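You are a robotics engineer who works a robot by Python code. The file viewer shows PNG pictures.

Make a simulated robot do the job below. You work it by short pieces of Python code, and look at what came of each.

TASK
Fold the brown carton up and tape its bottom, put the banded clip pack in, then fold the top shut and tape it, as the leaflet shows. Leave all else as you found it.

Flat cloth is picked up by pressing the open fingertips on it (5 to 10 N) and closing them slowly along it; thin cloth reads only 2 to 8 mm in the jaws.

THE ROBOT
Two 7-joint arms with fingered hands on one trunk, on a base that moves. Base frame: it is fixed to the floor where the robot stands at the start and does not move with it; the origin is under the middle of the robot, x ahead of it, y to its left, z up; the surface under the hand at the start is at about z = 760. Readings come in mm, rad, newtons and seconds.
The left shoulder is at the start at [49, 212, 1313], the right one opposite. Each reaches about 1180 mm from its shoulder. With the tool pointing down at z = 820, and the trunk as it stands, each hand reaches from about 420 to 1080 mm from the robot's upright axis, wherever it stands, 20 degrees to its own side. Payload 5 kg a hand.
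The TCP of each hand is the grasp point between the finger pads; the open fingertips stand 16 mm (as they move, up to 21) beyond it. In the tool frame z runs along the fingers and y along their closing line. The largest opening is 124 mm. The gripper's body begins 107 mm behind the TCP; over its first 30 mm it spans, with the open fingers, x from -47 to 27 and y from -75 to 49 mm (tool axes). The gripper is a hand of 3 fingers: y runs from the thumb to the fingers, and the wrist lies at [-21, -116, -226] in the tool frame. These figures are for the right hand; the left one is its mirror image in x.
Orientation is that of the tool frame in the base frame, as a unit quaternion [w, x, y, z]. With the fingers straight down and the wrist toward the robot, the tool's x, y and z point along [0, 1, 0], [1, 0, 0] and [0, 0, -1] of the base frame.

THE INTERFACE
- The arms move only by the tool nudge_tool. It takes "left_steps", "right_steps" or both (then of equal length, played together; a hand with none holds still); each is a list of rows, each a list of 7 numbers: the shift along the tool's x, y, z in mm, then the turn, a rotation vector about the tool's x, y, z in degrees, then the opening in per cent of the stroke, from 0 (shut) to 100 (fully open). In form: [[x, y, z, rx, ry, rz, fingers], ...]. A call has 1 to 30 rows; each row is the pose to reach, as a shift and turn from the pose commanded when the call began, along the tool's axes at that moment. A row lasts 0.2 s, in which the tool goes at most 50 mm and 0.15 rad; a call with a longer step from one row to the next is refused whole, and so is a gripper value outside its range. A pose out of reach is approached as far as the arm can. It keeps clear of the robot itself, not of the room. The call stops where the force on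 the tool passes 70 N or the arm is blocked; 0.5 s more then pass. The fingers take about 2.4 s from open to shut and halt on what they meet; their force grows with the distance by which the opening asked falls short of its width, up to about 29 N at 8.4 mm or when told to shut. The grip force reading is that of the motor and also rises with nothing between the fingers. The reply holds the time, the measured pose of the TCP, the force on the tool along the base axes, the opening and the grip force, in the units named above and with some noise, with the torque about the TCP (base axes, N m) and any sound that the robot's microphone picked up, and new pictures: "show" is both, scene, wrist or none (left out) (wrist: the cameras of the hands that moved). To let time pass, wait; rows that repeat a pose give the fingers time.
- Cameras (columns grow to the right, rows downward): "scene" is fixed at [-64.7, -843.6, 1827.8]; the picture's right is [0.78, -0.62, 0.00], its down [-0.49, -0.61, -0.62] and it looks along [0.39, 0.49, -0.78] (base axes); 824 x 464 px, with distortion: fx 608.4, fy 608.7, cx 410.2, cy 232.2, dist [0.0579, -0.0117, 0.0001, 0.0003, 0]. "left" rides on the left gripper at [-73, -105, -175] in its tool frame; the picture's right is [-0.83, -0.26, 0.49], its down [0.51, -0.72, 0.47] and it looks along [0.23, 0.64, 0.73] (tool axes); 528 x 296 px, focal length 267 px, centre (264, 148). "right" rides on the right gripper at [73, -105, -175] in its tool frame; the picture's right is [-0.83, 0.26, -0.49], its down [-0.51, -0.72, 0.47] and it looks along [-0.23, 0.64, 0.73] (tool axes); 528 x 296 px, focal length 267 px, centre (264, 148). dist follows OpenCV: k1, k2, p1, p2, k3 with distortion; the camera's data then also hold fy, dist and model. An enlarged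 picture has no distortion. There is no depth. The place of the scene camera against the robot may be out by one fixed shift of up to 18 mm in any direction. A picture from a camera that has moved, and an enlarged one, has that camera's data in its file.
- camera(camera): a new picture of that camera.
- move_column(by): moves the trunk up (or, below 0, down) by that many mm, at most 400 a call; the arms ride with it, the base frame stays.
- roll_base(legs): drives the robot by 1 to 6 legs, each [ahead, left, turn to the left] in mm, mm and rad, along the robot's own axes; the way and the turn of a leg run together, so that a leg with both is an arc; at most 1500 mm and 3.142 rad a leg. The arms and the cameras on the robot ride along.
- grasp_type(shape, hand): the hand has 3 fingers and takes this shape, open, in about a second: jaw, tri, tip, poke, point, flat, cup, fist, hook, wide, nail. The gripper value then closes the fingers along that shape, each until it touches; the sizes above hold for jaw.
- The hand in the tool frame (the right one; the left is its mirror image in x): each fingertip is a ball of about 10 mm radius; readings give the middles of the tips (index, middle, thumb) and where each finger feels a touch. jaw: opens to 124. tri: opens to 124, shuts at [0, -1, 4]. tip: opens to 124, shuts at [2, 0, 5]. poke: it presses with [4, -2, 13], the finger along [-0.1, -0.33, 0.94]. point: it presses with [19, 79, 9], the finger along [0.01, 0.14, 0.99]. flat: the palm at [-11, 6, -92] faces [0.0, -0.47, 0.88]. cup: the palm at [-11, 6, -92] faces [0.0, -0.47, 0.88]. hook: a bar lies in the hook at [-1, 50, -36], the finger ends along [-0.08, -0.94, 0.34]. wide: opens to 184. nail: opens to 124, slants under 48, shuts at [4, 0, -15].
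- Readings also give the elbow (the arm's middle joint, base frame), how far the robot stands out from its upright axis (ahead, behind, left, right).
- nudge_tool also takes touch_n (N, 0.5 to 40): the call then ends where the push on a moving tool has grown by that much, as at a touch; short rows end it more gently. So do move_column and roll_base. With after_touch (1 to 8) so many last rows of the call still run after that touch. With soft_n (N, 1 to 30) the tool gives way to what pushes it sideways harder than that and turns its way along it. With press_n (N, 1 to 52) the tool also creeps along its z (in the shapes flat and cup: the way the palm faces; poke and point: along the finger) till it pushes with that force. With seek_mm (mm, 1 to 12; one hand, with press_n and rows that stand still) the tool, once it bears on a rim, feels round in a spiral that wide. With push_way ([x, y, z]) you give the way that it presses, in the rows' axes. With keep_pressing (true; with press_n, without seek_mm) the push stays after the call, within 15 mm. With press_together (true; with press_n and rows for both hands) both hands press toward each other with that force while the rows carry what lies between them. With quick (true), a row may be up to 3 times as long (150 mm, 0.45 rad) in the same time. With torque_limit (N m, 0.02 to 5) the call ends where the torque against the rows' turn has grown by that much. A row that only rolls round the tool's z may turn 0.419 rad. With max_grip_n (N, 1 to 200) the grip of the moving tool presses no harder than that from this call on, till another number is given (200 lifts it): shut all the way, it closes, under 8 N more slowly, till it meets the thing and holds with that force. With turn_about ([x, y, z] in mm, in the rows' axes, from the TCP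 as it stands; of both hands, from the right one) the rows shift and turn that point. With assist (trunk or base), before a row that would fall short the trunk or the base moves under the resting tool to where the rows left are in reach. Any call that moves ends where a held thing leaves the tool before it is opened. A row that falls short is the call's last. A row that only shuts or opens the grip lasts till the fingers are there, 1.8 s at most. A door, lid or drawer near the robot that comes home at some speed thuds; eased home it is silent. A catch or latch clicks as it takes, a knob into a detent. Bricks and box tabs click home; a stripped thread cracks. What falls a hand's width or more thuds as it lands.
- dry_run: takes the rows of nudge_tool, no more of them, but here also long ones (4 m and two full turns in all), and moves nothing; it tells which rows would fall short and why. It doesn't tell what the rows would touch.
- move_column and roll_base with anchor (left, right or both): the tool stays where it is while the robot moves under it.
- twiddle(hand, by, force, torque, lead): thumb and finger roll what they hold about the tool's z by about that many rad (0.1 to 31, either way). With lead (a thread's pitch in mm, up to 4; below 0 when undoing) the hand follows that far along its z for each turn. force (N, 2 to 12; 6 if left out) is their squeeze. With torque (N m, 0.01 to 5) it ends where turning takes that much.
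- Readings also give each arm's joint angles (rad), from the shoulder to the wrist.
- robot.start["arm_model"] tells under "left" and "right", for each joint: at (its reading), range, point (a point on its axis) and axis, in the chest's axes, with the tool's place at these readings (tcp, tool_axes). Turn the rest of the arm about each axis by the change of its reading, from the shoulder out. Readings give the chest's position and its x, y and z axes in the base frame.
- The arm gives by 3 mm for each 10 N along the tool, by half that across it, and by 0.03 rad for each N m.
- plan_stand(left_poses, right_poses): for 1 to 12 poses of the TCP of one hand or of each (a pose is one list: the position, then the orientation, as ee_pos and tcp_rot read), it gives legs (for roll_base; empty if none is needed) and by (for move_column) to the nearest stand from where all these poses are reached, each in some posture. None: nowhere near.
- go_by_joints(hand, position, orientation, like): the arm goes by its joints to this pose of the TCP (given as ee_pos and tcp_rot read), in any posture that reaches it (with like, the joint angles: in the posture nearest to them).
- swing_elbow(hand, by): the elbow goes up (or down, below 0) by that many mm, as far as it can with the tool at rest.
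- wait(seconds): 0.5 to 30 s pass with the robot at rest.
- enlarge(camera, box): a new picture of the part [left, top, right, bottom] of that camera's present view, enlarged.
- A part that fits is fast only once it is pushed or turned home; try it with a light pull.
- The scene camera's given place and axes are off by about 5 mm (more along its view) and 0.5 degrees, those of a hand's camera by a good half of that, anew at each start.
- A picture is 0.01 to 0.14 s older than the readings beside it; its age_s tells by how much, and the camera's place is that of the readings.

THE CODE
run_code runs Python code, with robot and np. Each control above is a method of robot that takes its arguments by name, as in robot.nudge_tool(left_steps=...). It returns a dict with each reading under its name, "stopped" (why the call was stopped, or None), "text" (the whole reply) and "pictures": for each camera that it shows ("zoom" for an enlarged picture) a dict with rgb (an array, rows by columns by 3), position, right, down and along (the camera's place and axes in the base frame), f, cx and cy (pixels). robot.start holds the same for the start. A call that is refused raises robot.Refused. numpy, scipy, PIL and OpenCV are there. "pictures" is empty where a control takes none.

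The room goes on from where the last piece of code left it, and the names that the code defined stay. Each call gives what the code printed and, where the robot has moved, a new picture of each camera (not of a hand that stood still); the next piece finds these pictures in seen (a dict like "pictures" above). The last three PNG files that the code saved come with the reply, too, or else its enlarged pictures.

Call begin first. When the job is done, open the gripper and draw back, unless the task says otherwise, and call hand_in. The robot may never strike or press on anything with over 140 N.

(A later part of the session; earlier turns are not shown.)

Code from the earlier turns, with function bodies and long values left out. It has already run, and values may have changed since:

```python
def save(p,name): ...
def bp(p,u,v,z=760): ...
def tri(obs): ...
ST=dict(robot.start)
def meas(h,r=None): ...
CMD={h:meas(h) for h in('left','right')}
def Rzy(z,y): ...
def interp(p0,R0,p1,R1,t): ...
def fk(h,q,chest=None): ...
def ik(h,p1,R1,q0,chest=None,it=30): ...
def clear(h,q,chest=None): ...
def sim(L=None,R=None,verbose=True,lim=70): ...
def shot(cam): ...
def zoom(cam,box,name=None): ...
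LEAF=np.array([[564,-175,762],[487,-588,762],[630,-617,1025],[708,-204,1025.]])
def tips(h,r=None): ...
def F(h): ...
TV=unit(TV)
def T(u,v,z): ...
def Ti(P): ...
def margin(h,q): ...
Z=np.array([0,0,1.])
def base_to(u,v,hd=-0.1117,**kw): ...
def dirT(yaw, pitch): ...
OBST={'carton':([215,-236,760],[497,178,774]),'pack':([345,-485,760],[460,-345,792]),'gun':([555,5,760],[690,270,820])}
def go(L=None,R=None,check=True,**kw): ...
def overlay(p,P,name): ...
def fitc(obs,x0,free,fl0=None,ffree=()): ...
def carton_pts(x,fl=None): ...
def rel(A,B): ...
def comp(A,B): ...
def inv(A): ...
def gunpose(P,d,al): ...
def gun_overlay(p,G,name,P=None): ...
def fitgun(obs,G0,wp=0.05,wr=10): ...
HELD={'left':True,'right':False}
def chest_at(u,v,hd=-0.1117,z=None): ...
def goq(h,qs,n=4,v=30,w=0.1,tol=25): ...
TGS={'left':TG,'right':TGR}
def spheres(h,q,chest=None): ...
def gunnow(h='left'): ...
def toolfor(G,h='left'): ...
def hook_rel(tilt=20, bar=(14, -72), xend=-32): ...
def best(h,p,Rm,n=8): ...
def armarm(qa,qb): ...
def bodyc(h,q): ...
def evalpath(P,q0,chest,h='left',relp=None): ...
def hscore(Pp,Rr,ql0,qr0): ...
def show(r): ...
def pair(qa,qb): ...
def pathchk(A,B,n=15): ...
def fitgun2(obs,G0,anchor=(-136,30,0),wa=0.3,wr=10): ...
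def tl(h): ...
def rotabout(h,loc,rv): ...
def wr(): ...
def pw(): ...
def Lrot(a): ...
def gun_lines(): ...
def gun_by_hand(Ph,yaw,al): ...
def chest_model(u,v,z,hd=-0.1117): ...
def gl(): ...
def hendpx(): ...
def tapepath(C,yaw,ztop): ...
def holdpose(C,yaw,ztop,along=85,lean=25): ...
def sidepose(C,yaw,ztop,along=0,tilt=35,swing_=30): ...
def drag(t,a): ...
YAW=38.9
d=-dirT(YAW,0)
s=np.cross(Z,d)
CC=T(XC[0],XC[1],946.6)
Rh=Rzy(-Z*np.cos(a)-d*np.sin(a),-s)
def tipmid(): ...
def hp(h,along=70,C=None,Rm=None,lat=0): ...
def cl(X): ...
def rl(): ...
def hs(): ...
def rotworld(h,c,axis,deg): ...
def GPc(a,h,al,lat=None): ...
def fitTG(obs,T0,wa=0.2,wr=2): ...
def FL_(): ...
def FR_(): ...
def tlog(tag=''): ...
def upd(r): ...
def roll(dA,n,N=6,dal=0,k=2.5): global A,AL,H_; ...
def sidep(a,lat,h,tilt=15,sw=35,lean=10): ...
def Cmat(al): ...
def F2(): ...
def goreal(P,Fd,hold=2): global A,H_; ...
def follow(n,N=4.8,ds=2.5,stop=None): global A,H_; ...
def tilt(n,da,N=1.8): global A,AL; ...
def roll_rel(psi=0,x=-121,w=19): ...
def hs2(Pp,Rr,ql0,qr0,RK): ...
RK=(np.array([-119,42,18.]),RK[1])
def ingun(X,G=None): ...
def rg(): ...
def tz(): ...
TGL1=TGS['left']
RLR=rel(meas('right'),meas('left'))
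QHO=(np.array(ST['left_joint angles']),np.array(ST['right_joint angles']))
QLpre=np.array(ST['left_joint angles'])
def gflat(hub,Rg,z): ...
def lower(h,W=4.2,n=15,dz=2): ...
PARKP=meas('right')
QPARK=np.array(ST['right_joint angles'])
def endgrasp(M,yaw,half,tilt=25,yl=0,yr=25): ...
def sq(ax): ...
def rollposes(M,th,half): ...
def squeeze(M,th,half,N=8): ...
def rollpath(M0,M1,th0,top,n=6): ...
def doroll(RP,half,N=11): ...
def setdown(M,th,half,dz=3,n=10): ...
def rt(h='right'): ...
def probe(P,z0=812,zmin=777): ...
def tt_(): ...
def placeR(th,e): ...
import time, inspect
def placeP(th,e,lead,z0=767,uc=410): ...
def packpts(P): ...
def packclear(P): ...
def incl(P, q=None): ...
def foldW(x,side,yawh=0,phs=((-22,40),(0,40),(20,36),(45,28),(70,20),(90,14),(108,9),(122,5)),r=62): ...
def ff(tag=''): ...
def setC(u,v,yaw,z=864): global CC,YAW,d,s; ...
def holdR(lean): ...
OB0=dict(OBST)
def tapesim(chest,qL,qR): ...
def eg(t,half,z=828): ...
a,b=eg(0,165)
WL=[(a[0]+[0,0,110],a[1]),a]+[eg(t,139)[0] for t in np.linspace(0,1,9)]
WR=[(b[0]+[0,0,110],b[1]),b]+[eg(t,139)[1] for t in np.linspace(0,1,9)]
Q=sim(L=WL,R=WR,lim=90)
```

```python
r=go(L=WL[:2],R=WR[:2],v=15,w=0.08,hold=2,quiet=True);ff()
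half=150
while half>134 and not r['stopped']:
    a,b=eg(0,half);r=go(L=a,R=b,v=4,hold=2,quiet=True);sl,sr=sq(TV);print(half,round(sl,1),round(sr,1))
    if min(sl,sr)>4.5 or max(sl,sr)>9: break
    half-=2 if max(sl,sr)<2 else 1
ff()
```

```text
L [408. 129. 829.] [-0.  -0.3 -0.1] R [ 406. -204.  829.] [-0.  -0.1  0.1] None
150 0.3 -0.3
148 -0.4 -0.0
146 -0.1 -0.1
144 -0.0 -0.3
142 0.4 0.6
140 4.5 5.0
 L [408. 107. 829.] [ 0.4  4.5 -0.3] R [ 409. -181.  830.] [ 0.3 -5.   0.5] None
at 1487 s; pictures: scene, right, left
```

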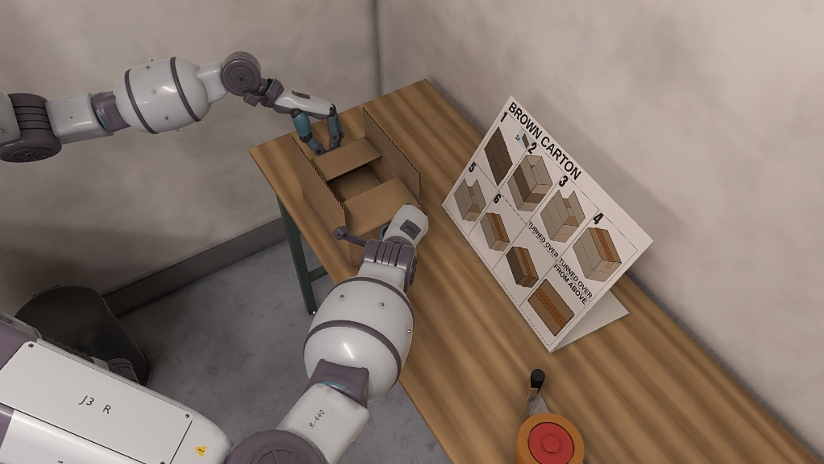

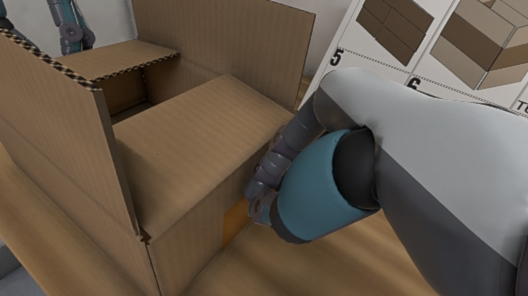

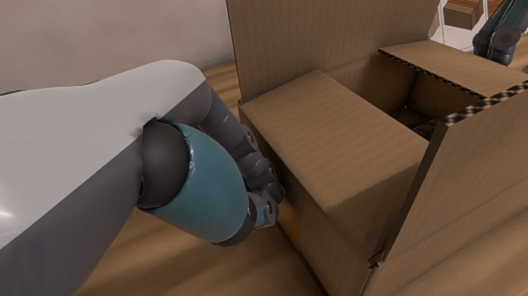

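```python
half=139.5
for t in np.linspace(0,1,13)[1:]:
    a,b=eg(t,half);r=go(L=a,R=b,v=5,w=0.03,hold=1,quiet=True);ax=dirT(90-51*t,0);sl,sr=sq(ax)
    print(round(t,2),round(half,1),round(sl,1),round(sr,1),F('left')[2].round(1),F('right')[2].round(1))
    if r['stopped'] or max(sl,sr)>16: break
    half+=float(np.clip(((sl+sr)/2-6)/4,-1,1))
ff();print(ST['left_joint angles'],ST['right_joint angles'])
```

```text
0.08 139.5 3.9 5.1 1.7 -1.0
0.17 139.1 6.7 6.1 0.6 -0.3
0.25 139.2 5.9 4.8 1.3 0.1
0.33 139.1 5.0 6.0 1.4 -1.2
0.42 138.9 6.5 6.1 1.6 -1.9
0.5 139.0 6.7 6.7 1.1 -0.5
0.58 139.2 7.1 5.6 0.7 -0.1
0.67 139.3 5.5 7.6 0.4 -1.3
0.75 139.4 5.7 5.9 0.4 -0.1
0.83 139.4 4.9 4.9 -0.5 -0.6
0.92 139.1 7.0 8.2 0.3 -0.9
1.0 139.5 8.0 7.8 1.0 -1.1
 L [547.  70. 830.] [7. 4. 1.] R [ 328. -112.  828.] [-5.9 -5.1 -1.1] None
[1.03, 0.274, -0.492, 0.677, 1.218, -1.264, -0.56] [0.34, 0.45, -0.791, 1.948, -0.312, -1.112, 1.471]
at 1501 s; pictures: scene, right, left
```

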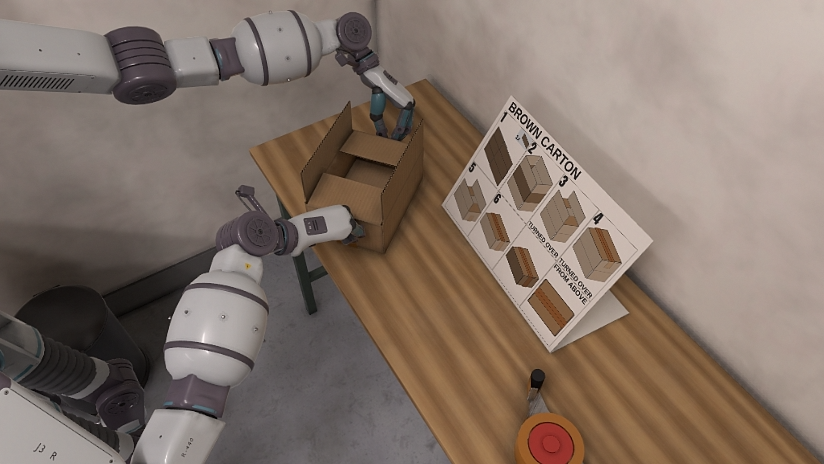

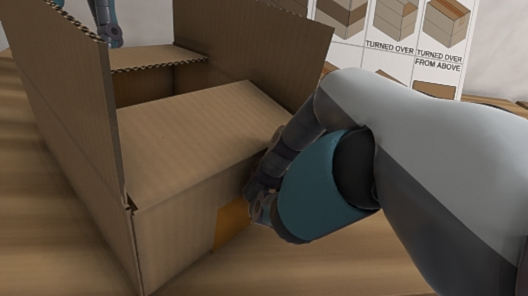

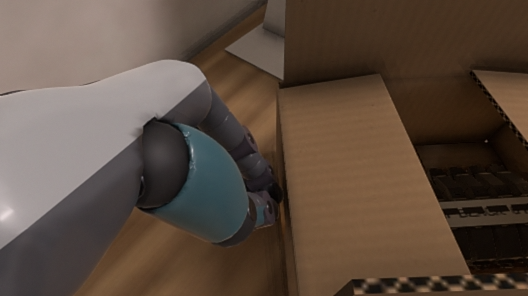

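```python
a,b=eg(1,160);r=go(L=a,R=b,v=4,quiet=True)
r=go(L=(a[0]+[0,0,170],a[1]),R=(b[0]+[0,0,170],b[1]),v=20,hold=2,quiet=True)
XT=[437,-22,813.6,0,90,-51,90]
fl={'nBs':88,'nTs':88,'fBs':90,'fTs':90,'fTl':90,'fBl':90}
P=carton_pts(XT,fl);print({k:Ti(P[k]).round().tolist() for k in('n0','n1','n2','n3')})
zs=zoom('scene',[270,85,450,270],'z1.png');overlay(zs,P,'o0.png');pl=shot('left');pr=shot('right');overlay(pl,P,'o1.png');overlay(pr,P,'o2.png')
```

```text
{'n0': [291.0, -32.0, 864.0], 'n1': [397.0, -163.0, 864.0], 'n2': [583.0, -12.0, 864.0], 'n3': [477.0, 119.0, 864.0]}
at 1505 s; pictures: scene, right, left, o0.png, o1.png, o2.png
```

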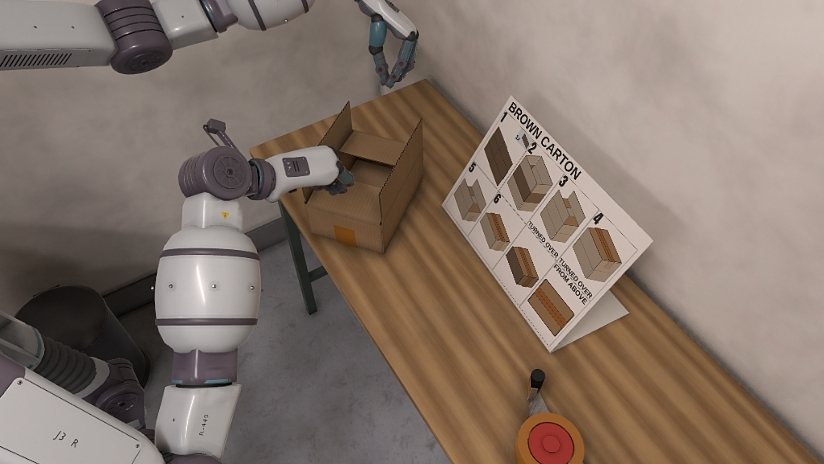

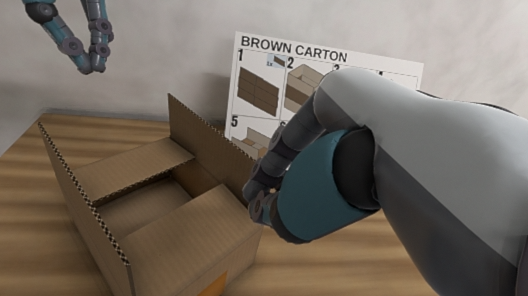

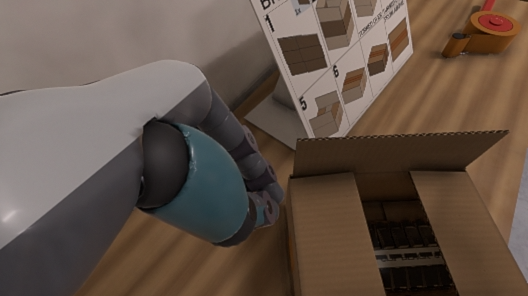

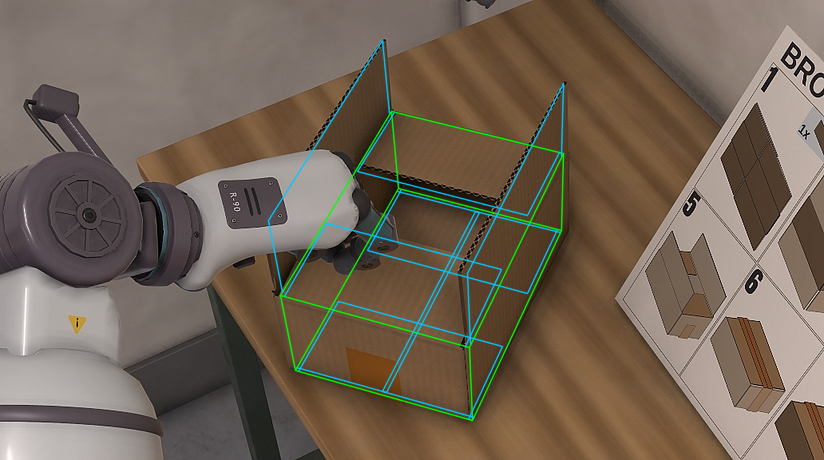

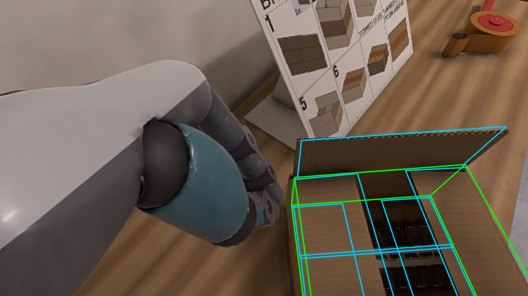

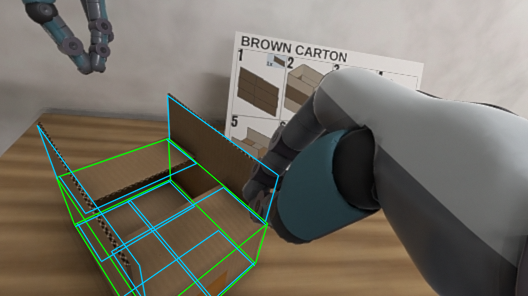

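```python
setC(437,-22,39)
def longW(h,yy,phs,r=52,a=0):
    sg=1 if h=='right' else -1;hinge=CC+s*sg*84+d*a;inw=-sg*s;tp=np.array(ST[h+'_fingertips'],float);W=[]
    for ph,tl in phs:
        an=np.radians(ph);dd=Z*np.cos(an)+inw*np.sin(an);n=-inw*np.cos(an)+Z*np.sin(an);t=np.radians(tl)
        Rm=Rzy(-Z*np.cos(t)+inw*np.sin(t),dirT(yy,0));tw=tp@Rm.T
        off=10+np.interp(ph,[0,90],[1.5,6])-(tw@n).min()
        W.append((hinge+r*dd+n*off-dd*(tw.mean(0)@dd),Rm,0))
    return W
PH2=((-25,35),(0,35),(20,33),(45,30),(65,28),(80,27),(88,27))
for yl,yr in((0,70),(-10,85),(10,60)):
    WL=longW('left',yl,PH2);WR=longW('right',yr,PH2)
    L0=[(T(440,170,1030),interp(*CMD['left'],*WL[0][:2],.5)[1]),(WL[0][0]+[0,0,90],WL[0][1])];R0=[(T(400,-180,1020),interp(*CMD['right'],*WR[0][:2],.5)[1]),(WR[0][0]+[0,0,90],WR[0][1])]
    Q=sim(L=L0+WL,R=R0+WR,lim=90)
    print(Q['left'][12].round(2),Q['right'][12].round(2))
print([Ti(w[0]).round().tolist() for w in WL]);print([Ti(w[0]).round().tolist() for w in WR])
```

```text
left rows 28 err 0.2 q [ 0.33  0.29 -0.33  1.87  0.19 -0.96  0.64] elbow [-121.  270.  925.] {}
right rows 28 err 0.2 q [ 1.02  0.34 -0.92  1.07  1.72 -1.12 -0.74] elbow [  47. -438. 1095.] {'leaf': (83, 'knuckle', 19)}
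arm-arm (22, 'tip', 'tip', 27)
[ 0.36  0.58 -0.17  2.02  0.7  -1.05  0.56] [ 1.    0.57 -0.82  1.35  1.72 -1.02 -0.36]
left rows 30 err 0.3 q [ 0.33  0.31 -0.31  1.85  0.34 -0.89  0.41] elbow [-121.  280.  928.] {}
right rows 30 err 1.2 q [ 1.08  0.29 -0.95  0.91  1.87 -1.25 -1.08] elbow [  69. -414. 1111.] {'leaf': (62, 'wrist', 21)}
arm-arm (23, 'tip', 'tip', 29)
[ 0.43  0.62 -0.18  1.92  0.93 -1.04  0.29] [ 0.97  0.66 -0.86  1.45  1.82 -0.9  -0.45]
left rows 26 err 0.2 q [ 0.34  0.28 -0.36  1.88  0.08 -1.05  0.86] elbow [-115.  264.  926.] {}
right rows 26 err 0.3 q [ 0.99  0.37 -0.9   1.16  1.59 -1.06 -0.51] elbow [  35. -447. 1087.] {'leaf': (77, 'knuckle', 17)}
arm-arm (22, 'tip', 'tip', 25)
[ 0.28  0.49 -0.19  2.13  0.4  -1.11  0.85] [ 1.07  0.46 -0.8   1.15  1.71 -1.16 -0.41]
[[358.0, 76.0, 906.0], [371.0, 60.0, 920.0], [384.0, 44.0, 924.0], [400.0, 24.0, 917.0], [410.0, 11.0, 904.0], [415.0, 6.0, 895.0], [417.0, 3.0, 890.0]]
[[517.0, -121.0, 905.0], [504.0, -104.0, 920.0], [491.0, -88.0, 924.0], [474.0, -68.0, 917.0], [464.0, -55.0, 903.0], [459.0, -50.0, 895.0], [457.0, -47.0, 890.0]]
at 1505 s; pictures: none, as the robot has not moved
```

```python
WL=longW('left',0,PH2);WR=longW('right',70,PH2)
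L0=[(T(440,170,1030),interp(*CMD['left'],*WL[0][:2],.5)[1]),(WL[0][0]+[0,0,95],WL[0][1])];R0=[(T(400,-180,1020),interp(*CMD['right'],*WR[0][:2],.5)[1]),(WR[0][0]+[0,0,95],WR[0][1])]
r=go(L=L0,R=R0,v=22,w=0.07,hold=1,quiet=True)
r=go(L=WL[0],R=WR[0],v=10,hold=2,touch_n=5,quiet=True)
def fs(tag=''): print(tag,'L',cl(meas('left')[0]),np.round([F('left')@d,F('left')@s,F('left')[2]],1),'R',cl(meas('right')[0]),FR_().round(1),ST.get('heard'))
fs()
for i in (1,2,3):
    if r['stopped']: break
    r=go(L=WL[i],R=WR[i],v=4,w=0.04,hold=2,quiet=True);fs(PH2[i])
    if max(np.linalg.norm(F('left')),np.linalg.norm(F('right')))>12: break
```

```text
L [  -0.8 -128.4   41.6] [-0.   0.3  0. ] R [ -0.7 128.4  40.2] [ 0.1 -0.1 -0.3] None
(0, 35) L [  -0.9 -107.3   54.5] [ 0.1 -1.5 -0.4] R [ -0.4 109.1  55.5] [-0.3  1.1 -0.2] None
(20, 33) L [ -0.1 -90.2  59.3] [ -0.4 -10.   -0.4] R [-0.2 91.5 62. ] [ 0.2 10.4  0.4] None
(45, 30) L [ -4.5 -77.7  57.7] [ -4.2 -51.2  14.2] R [ 1.7 82.2 61.8] [-4.1 51.  10.7] None
at 1520 s; pictures: scene, right, left
```

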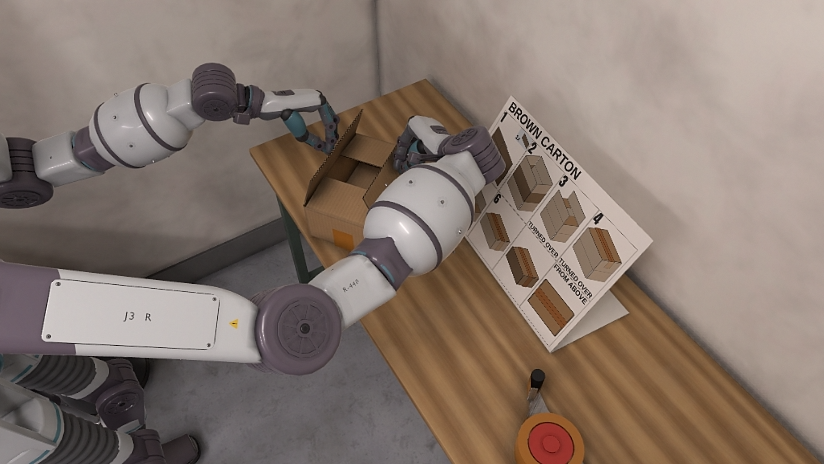

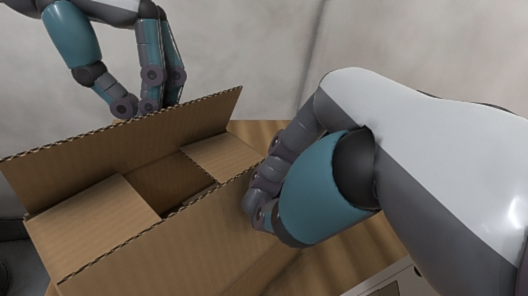

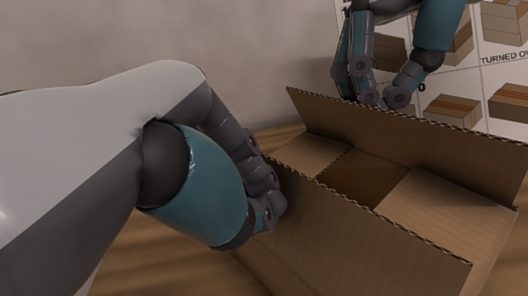

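```python
r=go(L=WL[2],R=WR[2],v=5,w=0.04,hold=2,quiet=True);fs()
r=go(L=[WL[1],WL[0]],R=[WR[1],WR[0]],v=6,w=0.04,hold=3,quiet=True);fs()
zs=zoom('scene',[280,95,440,265],'z1.png')
pl=shot('left');pr=shot('right')
```

```text
L [ -1.  -86.2  62.1] [ 0.6 -3.8  0.3] R [-0.7 89.1 62.9] [0.5 3.6 0.6] None
 L [  -0.8 -129.1   41.2] [-0.2  0.3  0.1] R [ -0.  130.2  42.4] [ 0.2  0.1 -0.2] None
at 1524 s; pictures: scene, right, left, z1.png
```

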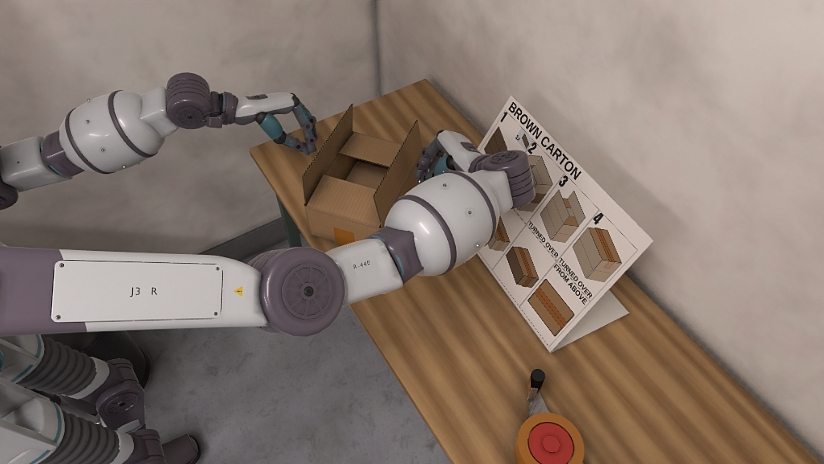

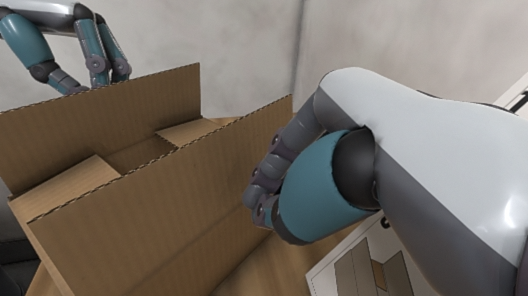

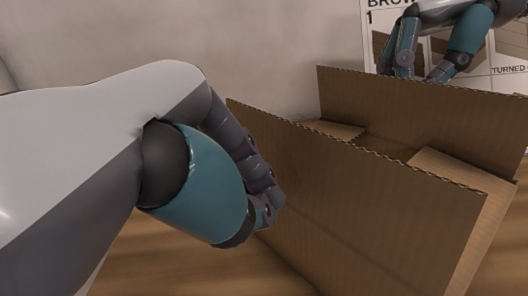

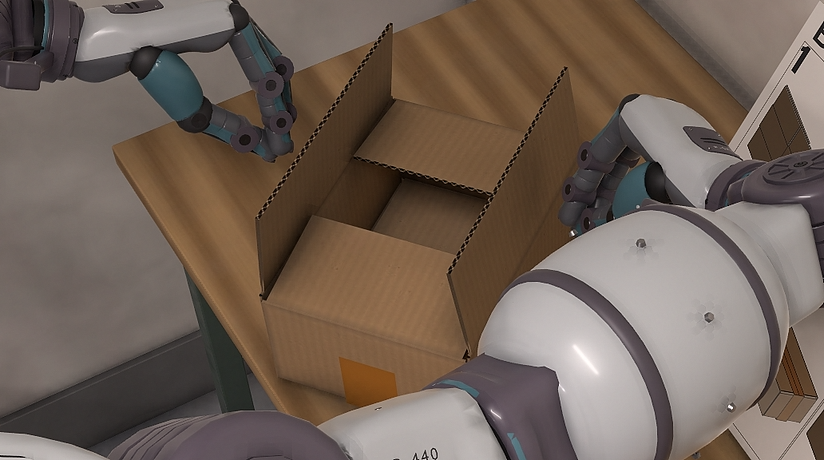

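```python
obs=[(zs,'nBs0',314,215),(zs,'nTs1',355,157),(zs,'n0',263,298),(zs,'n3',393,98),(zs,'n1',467,355),(zs,'nBl1',258,218),(zs,'nBl0',390,24),(zs,'nTl0',449,272),(zs,'nTl1',567,67),(zs,'f0',279,381),
(pr,'nBs0',97,154),(pr,'nTs1',155,131),(pr,'nBl0',199,63),(pr,'nTl0',27,223),(pr,'nTl1',291,94),(pl,'nBs1',426,146),(pl,'nTs0',365,127),(pl,'nTl1',317,65),(pl,'nBl0',226,99),(pl,'nBl1',487,194)]
XT,fl=fitc(obs,XT,(0,1,5),fl,('nBs','nTs','nBl','nTl'))
```

```text
fit [434.5, -25.4, 813.6, 0.0, 90.0, -52.5, 90.0] {'nBs': 83.5, 'nTs': 82.7, 'fBs': 90.0, 'fTs': 90.0, 'fTl': 90.0, 'fBl': 90.0, 'nBl': 3.7, 'nTl': 7.0} res [3.  3.  2.8 1.2 0.9 1.5 2.1 1.9 0.7 4.4 0.9 4.3 3.8 1.  2.  3.4 5.5 2.6 3.6 1.1]
at 1524 s; pictures: none, as the robot has not moved
```

```python
setC(XT[0],XT[1],90+XT[5])
Rd=Rzy(-Z,-d)
r=go(L=(WL[0][0]+[0,0,100]-s*20,WL[0][1]),R=(WR[0][0]+[0,0,110],WR[0][1]),v=20,quiet=True)
r=go(R=(CC+Z*150,Rd,100),v=20,w=0.07,hold=6,quiet=True);rl()
print(pair(ST['left_joint angles'],ik('right',CC-Z*25,Rd,ST['right_joint angles'])[0]))
r=go(R=(CC+Z*40+s*2,Rd,100),v=12,hold=2,touch_n=5,quiet=True);rl()
for h in range(34,0,-6):
    r=go(R=(CC+Z*h+s*2,Rd,100),v=6,hold=2,quiet=True);print(h,end=' ');rl()
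    if F('right')[2]>14 or r['stopped']: break
```

```text
tips [[-69.0, -8.1, 144.7], [-71.6, 16.6, 146.0], [71.4, -0.4, 148.5]] F [-0.1  0.1 -0.1] w 118.1 g 0.0 []
(87, 'tip', 'cam')
tips [[-69.6, -3.3, 37.1], [-72.0, 21.5, 35.6], [72.4, 4.8, 38.3]] F [-0.1  0.3  0.3] w 118.0 g 0.1 []
34 tips [[-70.5, -5.4, 29.9], [-72.9, 19.4, 28.5], [71.5, 2.7, 31.5]] F [ 0.  -0.4 -0.1] w 118.0 g 0.0 []
28 tips [[-70.4, -6.4, 25.5], [-72.7, 18.4, 24.0], [71.7, 1.6, 26.7]] F [-0.   0.1  0.3] w 118.0 g 0.1 []
22 tips [[-70.5, -5.7, 20.1], [-72.8, 19.1, 18.6], [71.6, 2.4, 21.3]] F [-0.2  0.1  0.4] w 118.0 g 0.0 []
16 tips [[-70.7, -7.4, 13.3], [-73.0, 17.4, 11.8], [71.0, 1.7, 14.1]] F [-0.4  0.4  1.5] w 123.1 g 0.0 [None, [-75.9, 13.7, 1.0], [70.9, 2.2, 5.2]]
10 tips [[-71.1, -5.2, 7.6], [-73.4, 19.6, 6.1], [70.6, 3.9, 8.4]] F [-0.3  0.4  2.5] w 123.1 g 0.2 [None, [-75.7, 14.1, -3.6], [70.2, 3.6, -0.9]]
4 tips [[-70.3, -6.2, 0.7], [-72.9, 17.8, -1.0], [72.3, 3.3, 3.1]] F [-1.6  0.1  3. ] w 118.2 g 0.0 [None, [-75.6, 17.2, -10.9], [73.7, 2.4, -7.3]]
at 1539 s; pictures: scene, right, left
```

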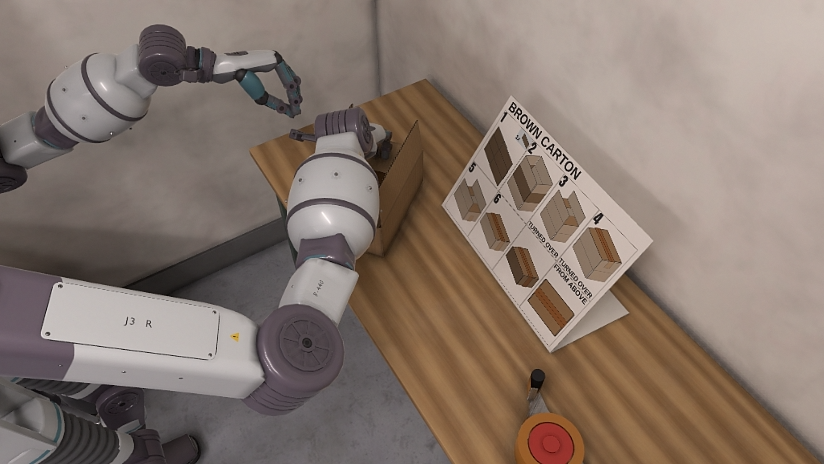

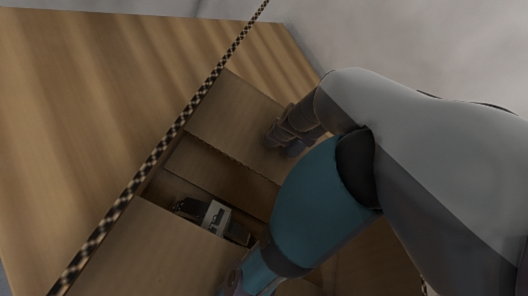

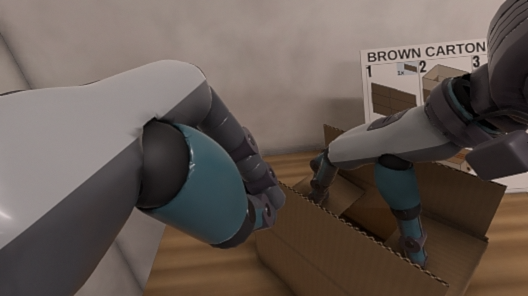

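```python
for h in (-2,-8,-13,-17,-20,-23):
    r=go(R=(CC+Z*h+s*2+d*0.5,Rd,100),v=4,hold=2,quiet=True);print(h,end=' ');rl()
    if F('right')[2]>13 or r['stopped']: break
pr0=shot('right');save(pr0,'r0.png')
upd(robot.wait(seconds=2))
for i in range(4):
    r=go(R=(CC+Z*60+s*2,Rd,100),v=8,hold=2,quiet=True)
    if not r['stopped']: break
rl();upd(robot.wait(seconds=5))
```

```text
-2 tips [[-70.0, -6.6, -3.8], [-71.4, 18.8, -4.7], [72.5, 2.0, -0.7]] F [0.3 0.2 4.8] w 114.8 g 0.0 [None, [-74.6, 14.8, -15.6], [83.1, -3.1, -10.4]]
-8 tips [[-69.6, -6.0, -9.8], [-70.7, 17.7, -10.4], [66.9, 2.2, -8.7]] F [-0.1  0.6  6. ] w 113.0 g 0.1 [None, [-73.5, 14.2, -20.8], [77.3, -3.1, -17.8]]
-13 tips [[-68.5, -6.1, -14.5], [-69.7, 18.6, -15.6], [69.1, 2.7, -12.4]] F [-0.  -0.4  6.4] w 111.6 g 0.1 [None, [-73.0, 13.3, -26.0], [78.2, -2.3, -22.9]]
-17 tips [[-70.0, -5.8, -17.0], [-71.6, 19.9, -17.3], [68.0, 2.2, -15.8]] F [-0.3 -0.3  6.8] w 112.8 g 0.0 [None, [-75.2, 13.3, -29.4], [77.1, -2.8, -25.5]]
-20 tips [[-68.7, -6.3, -20.5], [-69.9, 19.0, -21.0], [67.8, 0.7, -18.1]] F [0.3 0.2 6.6] w 111.5 g 0.1 [None, [-72.4, 13.2, -33.1], [77.6, -3.1, -28.5]]
-23 tips [[-70.6, -5.9, -22.6], [-71.8, 19.4, -23.1], [67.9, 2.1, -20.1]] F [-0.1 -0.2  7.1] w 111.3 g 0.1 [None, [-74.0, 13.8, -34.3], [77.3, -3.7, -31.8]]
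tips [[-70.0, -6.8, 56.4], [-71.5, 18.4, 55.1], [73.2, 2.9, 58.8]] F [0.3 0.3 0.1] w 123.0 g 0.0 []
at 1555 s; pictures: scene, right, r0.png
```

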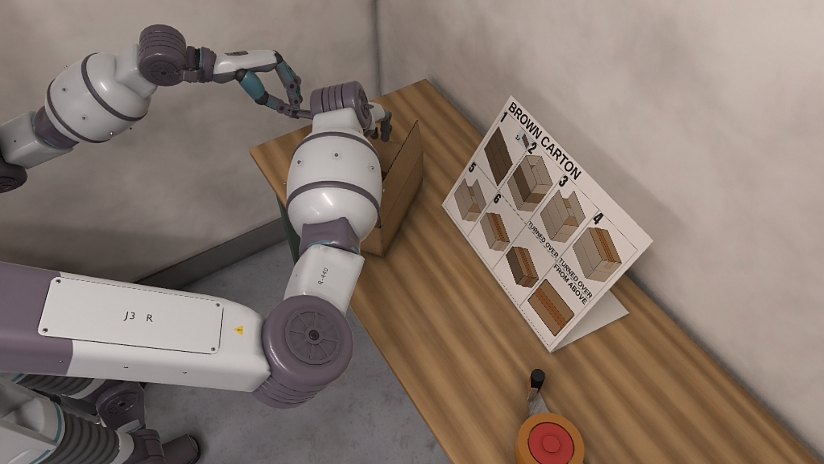

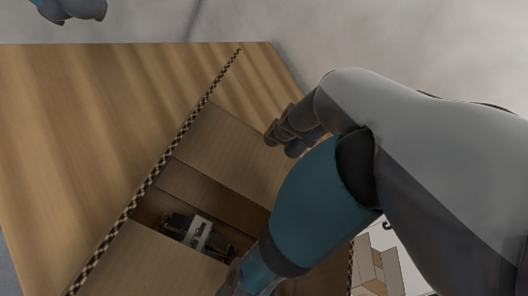

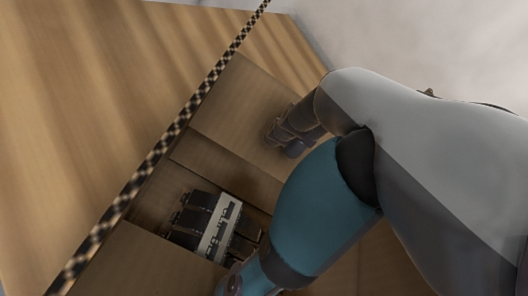

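```python
pr1=shot('right')
WL=longW('left',0,PH2);WR=longW('right',70,PH2)
r=go(R=[(CC+Z*150,Rd,60),(WR[0][0]+[0,0,110],WR[0][1],0)],v=20,w=0.07,hold=4,quiet=True)
r=go(L=(WL[0][0]+[0,0,80],WL[0][1]),R=(WR[0][0]+[0,0,80],WR[0][1],0),v=20,hold=3,quiet=True)
zs=zoom('scene',[280,95,440,265],'z1.png')
pl=shot('left');pr=shot('right')
f2=dict(fl,nBs=90,nTs=90);P=carton_pts(XT,f2);overlay(pl,P,'o1.png');overlay(pr,P,'o2.png')
```

```text
at 1561 s; pictures: scene, right, left, z1.png, o1.png, o2.png
```

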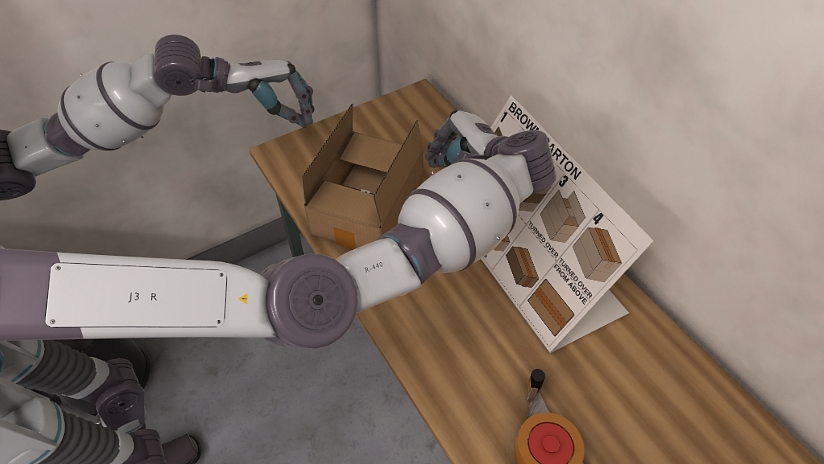

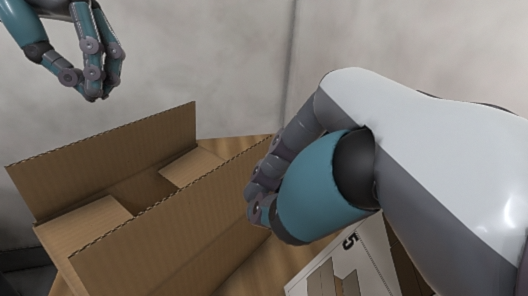

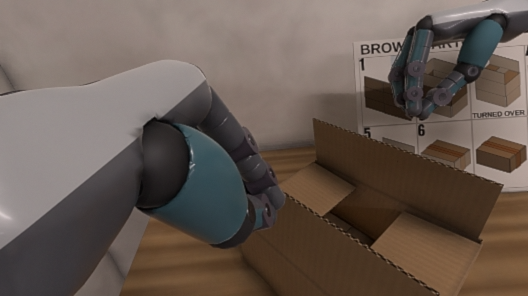

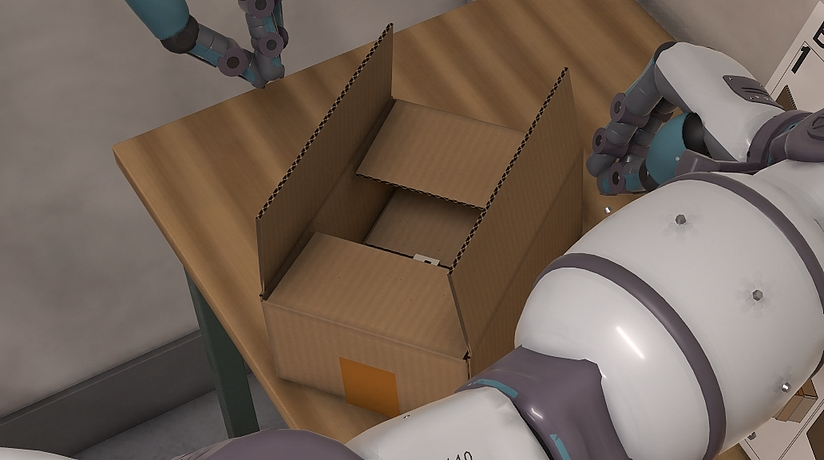

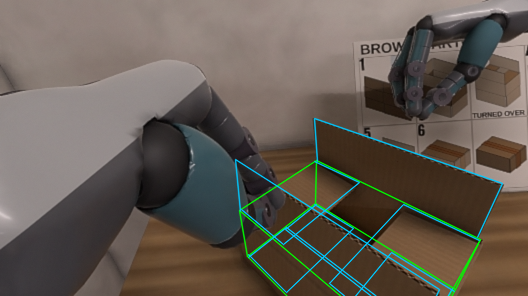

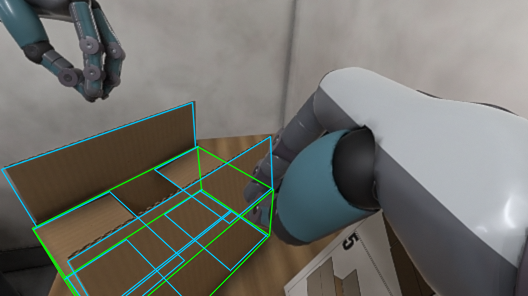

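```python
PH3=[(-25,35),(0,35)]+[(ph,np.interp(ph,[0,45,88],[35,30,27])) for ph in range(8,89,5)]
WL=longW('left',0,PH3,r=56);WR=longW('right',70,PH3,r=56)
r=go(L=WL[0],R=WR[0],v=10,hold=1,touch_n=5,quiet=True)
for i in range(1,len(PH3)):
    if r['stopped']: break
    r=go(L=WL[i],R=WR[i],v=4,w=0.04,hold=2,quiet=True);fs(PH3[i][0])
    if max(np.linalg.norm(F('left')),np.linalg.norm(F('right')))>13: break
iw=i
```

```text
0 L [  -1.2 -103.3   61.2] [ 0.2  0.3 -0.1] R [ -0.3 107.1  60.7] [-0.4  0.2 -0.3] None
8 L [ -1.2 -96.7  62. ] [ 0.3 -2.3 -0.6] R [-0.4 98.2 62.1] [ 0.5  2.5 -0.6] None
13 L [ -0.4 -90.1  63.1] [-0.  -3.5 -0.3] R [ 0.7 93.6 63.2] [-0.2  3.8 -0.3] None
18 L [ -1.3 -86.   63.1] [-0.4 -4.8 -1. ] R [ 0.6 88.8 64.6] [-0.5  5.1  0.2] None
23 L [ -1.  -79.5  63.5] [-0.  -5.4  0.4] R [-0.6 82.7 65.5] [-0.3  4.8  1.1] None
28 L [ -1.2 -75.7  62.8] [-0.  -6.   0.5] R [ 0.4 78.3 64.4] [-0.4  5.2  1. ] None
33 L [ -0.7 -71.2  62.7] [-0.1 -6.   1.1] R [ 1.  71.7 62.3] [-1.8  5.1  1.1] None
38 L [ -1.2 -64.8  61.6] [-0.2 -5.9  1.6] R [ 0.1 67.  61.7] [0.1 5.9 1.4] None
43 L [ -0.4 -59.2  57.6] [ 0.4 -5.6  2.1] R [ 0.8 61.8 59.7] [0.6 5.  2. ] None
48 L [ -1.  -56.5  55.4] [ 1.3 -5.4  1.7] R [-0.5 55.3 57.6] [-0.1  4.6  1.9] None
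53 L [ -1.3 -49.8  52.2] [-0.5 -4.   3.1] R [ 0.5 50.9 52.6] [-0.6  4.5  2.2] None
58 L [  0.4 -46.8  49.3] [ 0.4 -5.   2.8] R [-0.4 47.  49. ] [-0.1  4.1  2.6] None
63 L [ -1.8 -43.6  45.5] [ 0.1 -4.7  4.1] R [-0.1 43.9 44.1] [1.1 3.2 2.8] None
68 L [  0.2 -39.6  43.6] [-0.  -4.7  4.3] R [-1.1 40.3 42.7] [0.3 3.  3.8] None
73 L [ -2.  -37.   39.6] [ 0.1 -4.4  4.6] R [-0.4 35.5 39.8] [-0.4  3.2  3.2] None
78 L [ -1.5 -34.5  35.5] [ 0.1 -4.   5. ] R [-0.5 33.8 35.1] [-0.2  3.6  4.6] None
83 L [ -1.6 -31.8  32.8] [-1.8 -3.9  5.6] R [-0.6 31.1 33.1] [-0.5  3.7  5. ] None
88 L [ -1.2 -30.3  27.7] [-0.4 -3.4  5.6] R [-0.2 30.1 30. ] [-0.4  2.9  4.9] None
at 1582 s; pictures: scene, right, left
```

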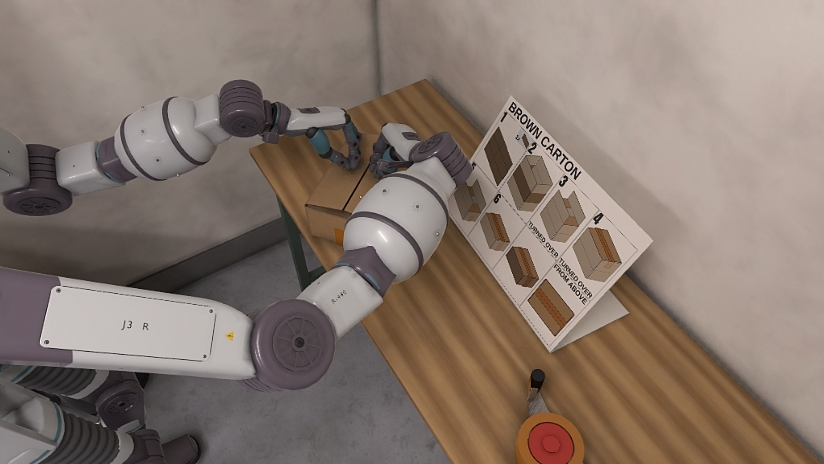

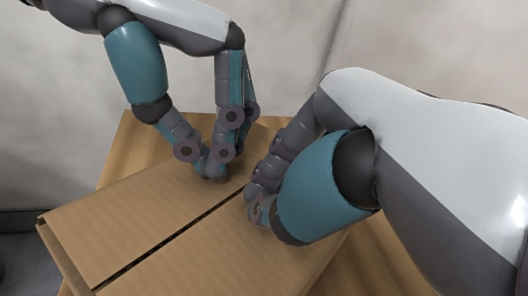

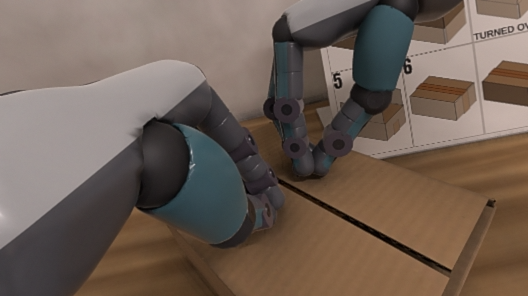

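```python
PH4=[(ph,27) for ph in (91,94,97,100)]
WL2=longW('left',0,PH4,r=56);WR2=longW('right',70,PH4,r=56)
for i in range(len(PH4)):
    r=go(L=WL2[i],R=WR2[i],v=3,hold=2,quiet=True);fs(PH4[i][0]);print('   tips',cl(tips('left'))[:,2],cl(tips('right'))[:,2])
    if max(np.linalg.norm(F('left')),np.linalg.norm(F('right')))>10: break
upd(robot.wait(seconds=2));fs()
pl=shot('left');pr=shot('right')
```

```text
91 L [ -1.5 -29.2  24.5] [ 0.6 -3.1  5.5] R [-1.3 26.4 26.5] [-0.7  2.7  5.3] None
   tips [24.1 17.4 19.5] [25.5 19.  23.2]
94 L [ -1.7 -26.5  22.7] [-0.4 -2.4  5.4] R [ 0.5 27.4 25.4] [0.2 2.8 4.8] None
   tips [22.3 15.6 17.7] [24.4 17.9 22.1]
97 L [  0.4 -25.8  21. ] [-0.1 -2.1  4.9] R [-0.  26.8 22.6] [0.7 2.1 4.9] None
   tips [20.6 13.9 16. ] [21.7 15.1 19.2]
100 L [ -1.4 -25.5  19.7] [-0.6 -2.   9.3] R [-0.4 26.4 20.5] [-0.9  2.7  6.8] None
   tips [19.3 12.6 14.7] [19.5 13.  17.1]
 L [ -1.3 -25.4  19.7] [-0.1 -2.4  9.5] R [-0.3 26.5 20.5] [-0.6  2.6  7.4] None
at 1587 s; pictures: scene, right, left
```

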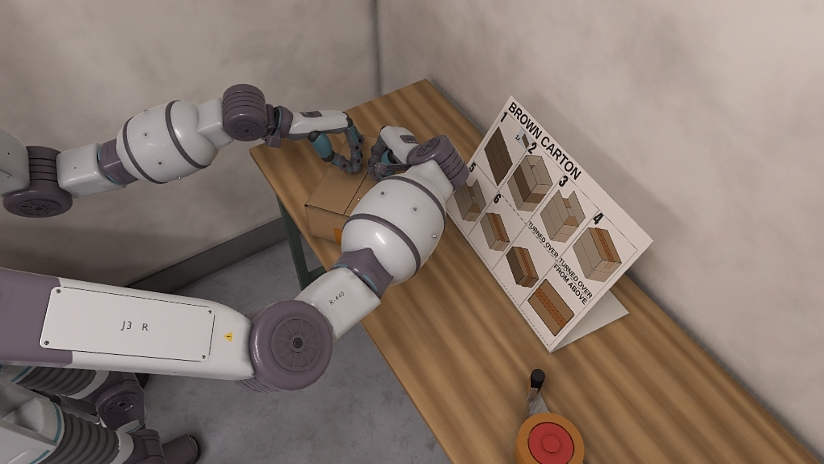

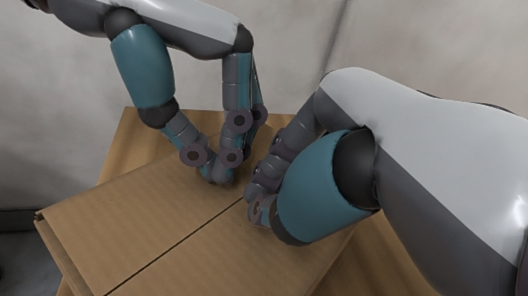

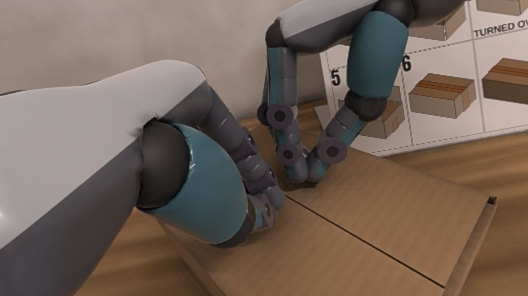

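```python
for p_,pts in((pr,[(106,294),(243,198),(36,213)]),(pl,[(288,197),(445,290),(492,200)])):
    print([cl(bp(p_,*x,867)).tolist() for x in pts])
X,res=tri([(pr,106,294),(pl,445,290)]);print(cl(X),res)
idx=[len(PH3)-1,len(PH3)-3,len(PH3)-6,len(PH3)-9]
r=go(L=[(WL[i][0]+[0,0,3],WL[i][1]) for i in idx],R=[(WR[i][0]+[0,0,3],WR[i][1]) for i in idx],v=5,quiet=True);fs()
r=go(L=(CC-s*150+Z*150,WL[3][1]),R=(CC+s*130+Z*150+d*30,WR[3][1]),v=15,hold=3,quiet=True);fs()
upd(robot.wait(seconds=3))
zs=zoom('scene',[280,95,440,265],'z1.png')
print(QPARK,Ti(PARKP[0]).round(1),Ti(PARKP[1].T).round(2),QHO,QLpre)
```

```text
[[110.9, 2.6, 3.0], [-3.3, 3.9, 3.0], [118.4, -81.8, 3.0]]
[[-1.8, -3.1, 3.0], [120.3, -4.3, 3.0], [121.5, 80.0, 3.0]]
[115.2  -0.4  -2.8] [4.8, 4.8]
 L [ -1.2 -52.7  57. ] [ 0.5 -0.5 -0.1] R [-0.1 55.2 58.1] [ 0.7 -0.3  0.6] None
 L [  -0.4 -152.1  150.7] [ 0.1 -0.3  0.2] R [ 29.9 130.1 151.5] [0.1 0.1 0.2] None
[ 1.119  1.021 -1.485  1.545  0.609 -0.759  1.147] [ 417.4 -680.8  803.8] [[ 0.17  0.99 -0.  ]
 [ 0.99 -0.17  0.  ]
 [ 0.   -0.   -1.  ]] (array([ 0.604,  0.527, -0.913,  1.969,  0.747, -0.819, -0.724]), array([ 1.08 ,  0.993, -1.166,  1.869,  2.009, -0.742,  1.307])) [ 0.433  0.49  -0.969  1.965  0.539 -0.724 -0.693]
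at 1596 s; pictures: scene, right, left, z1.png
```

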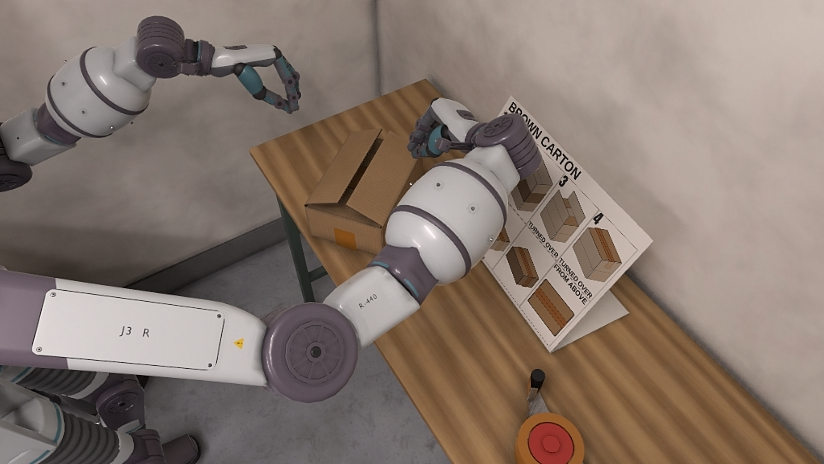

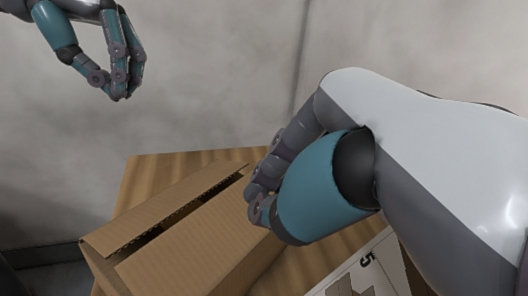

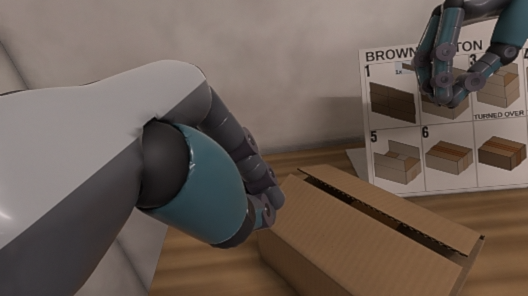

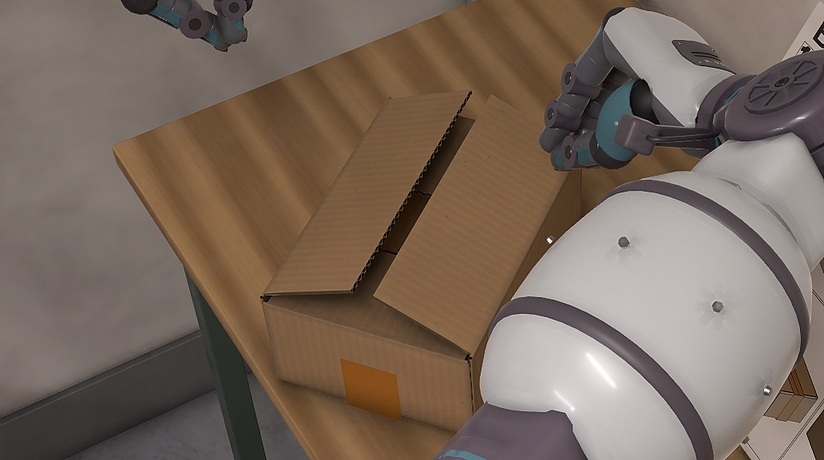

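```python
OBST['carton']=([285,-170,760],[585,120,900])
r=go(R=(T(390,-300,1030),Rzy(-Z,dirT(35,0)),0),v=25,w=0.08,quiet=True)
print(ST['right_joint angles'],ST['left_joint angles'])
r=base_to(-297,-275)
Pab=(PARKP[0]+[0,0,130],PARKP[1])
sim(R=Pab,lim=100)
for h,q in zip(('left','right'),QHO): print(h,Ti(fk(h,q)[0]).round(),Ti(fk(h,q)[1].T).round(2))
print(RK if 'RK' in globals() else None, RLR)
```

```text
[1.065, 0.97, -0.99, 1.89, 1.117, -1.063, 0.202] [0.206, 0.461, -0.115, 2.199, 0.426, -1.077, 0.684]
base [-302. -271.    0.] [-330.7, -236.0, -0.117] None [-342.3, -232.0, 1378.4]
right rows 9 err 0.0 q [ 0.9   1.03 -0.94  1.69  0.71 -1.05  0.84] elbow [-194. -861. 1194.] {'gun': (92, 'tip', 8)}
left [ 266. -353.  895.] [[ 0.85  0.08  0.51]
 [-0.01 -0.98  0.18]
 [ 0.52 -0.16 -0.84]]
right [ 295. -331. 1101.] [[ 0.7   0.26  0.66]
 [ 0.64  0.16 -0.75]
 [-0.3   0.95 -0.06]]
(array([-119.,   42.,   18.]), array([[ 1.,  0.,  0.],
       [ 0., -1.,  0.],
       [ 0.,  0., -1.]])) (array([-161.963,  131.429,   -0.207]), array([[ 0.962, -0.145, -0.23 ],
       [ 0.179, -0.299,  0.937],
       [-0.205, -0.943, -0.262]]))
at 1601 s; pictures: scene, right, left
```

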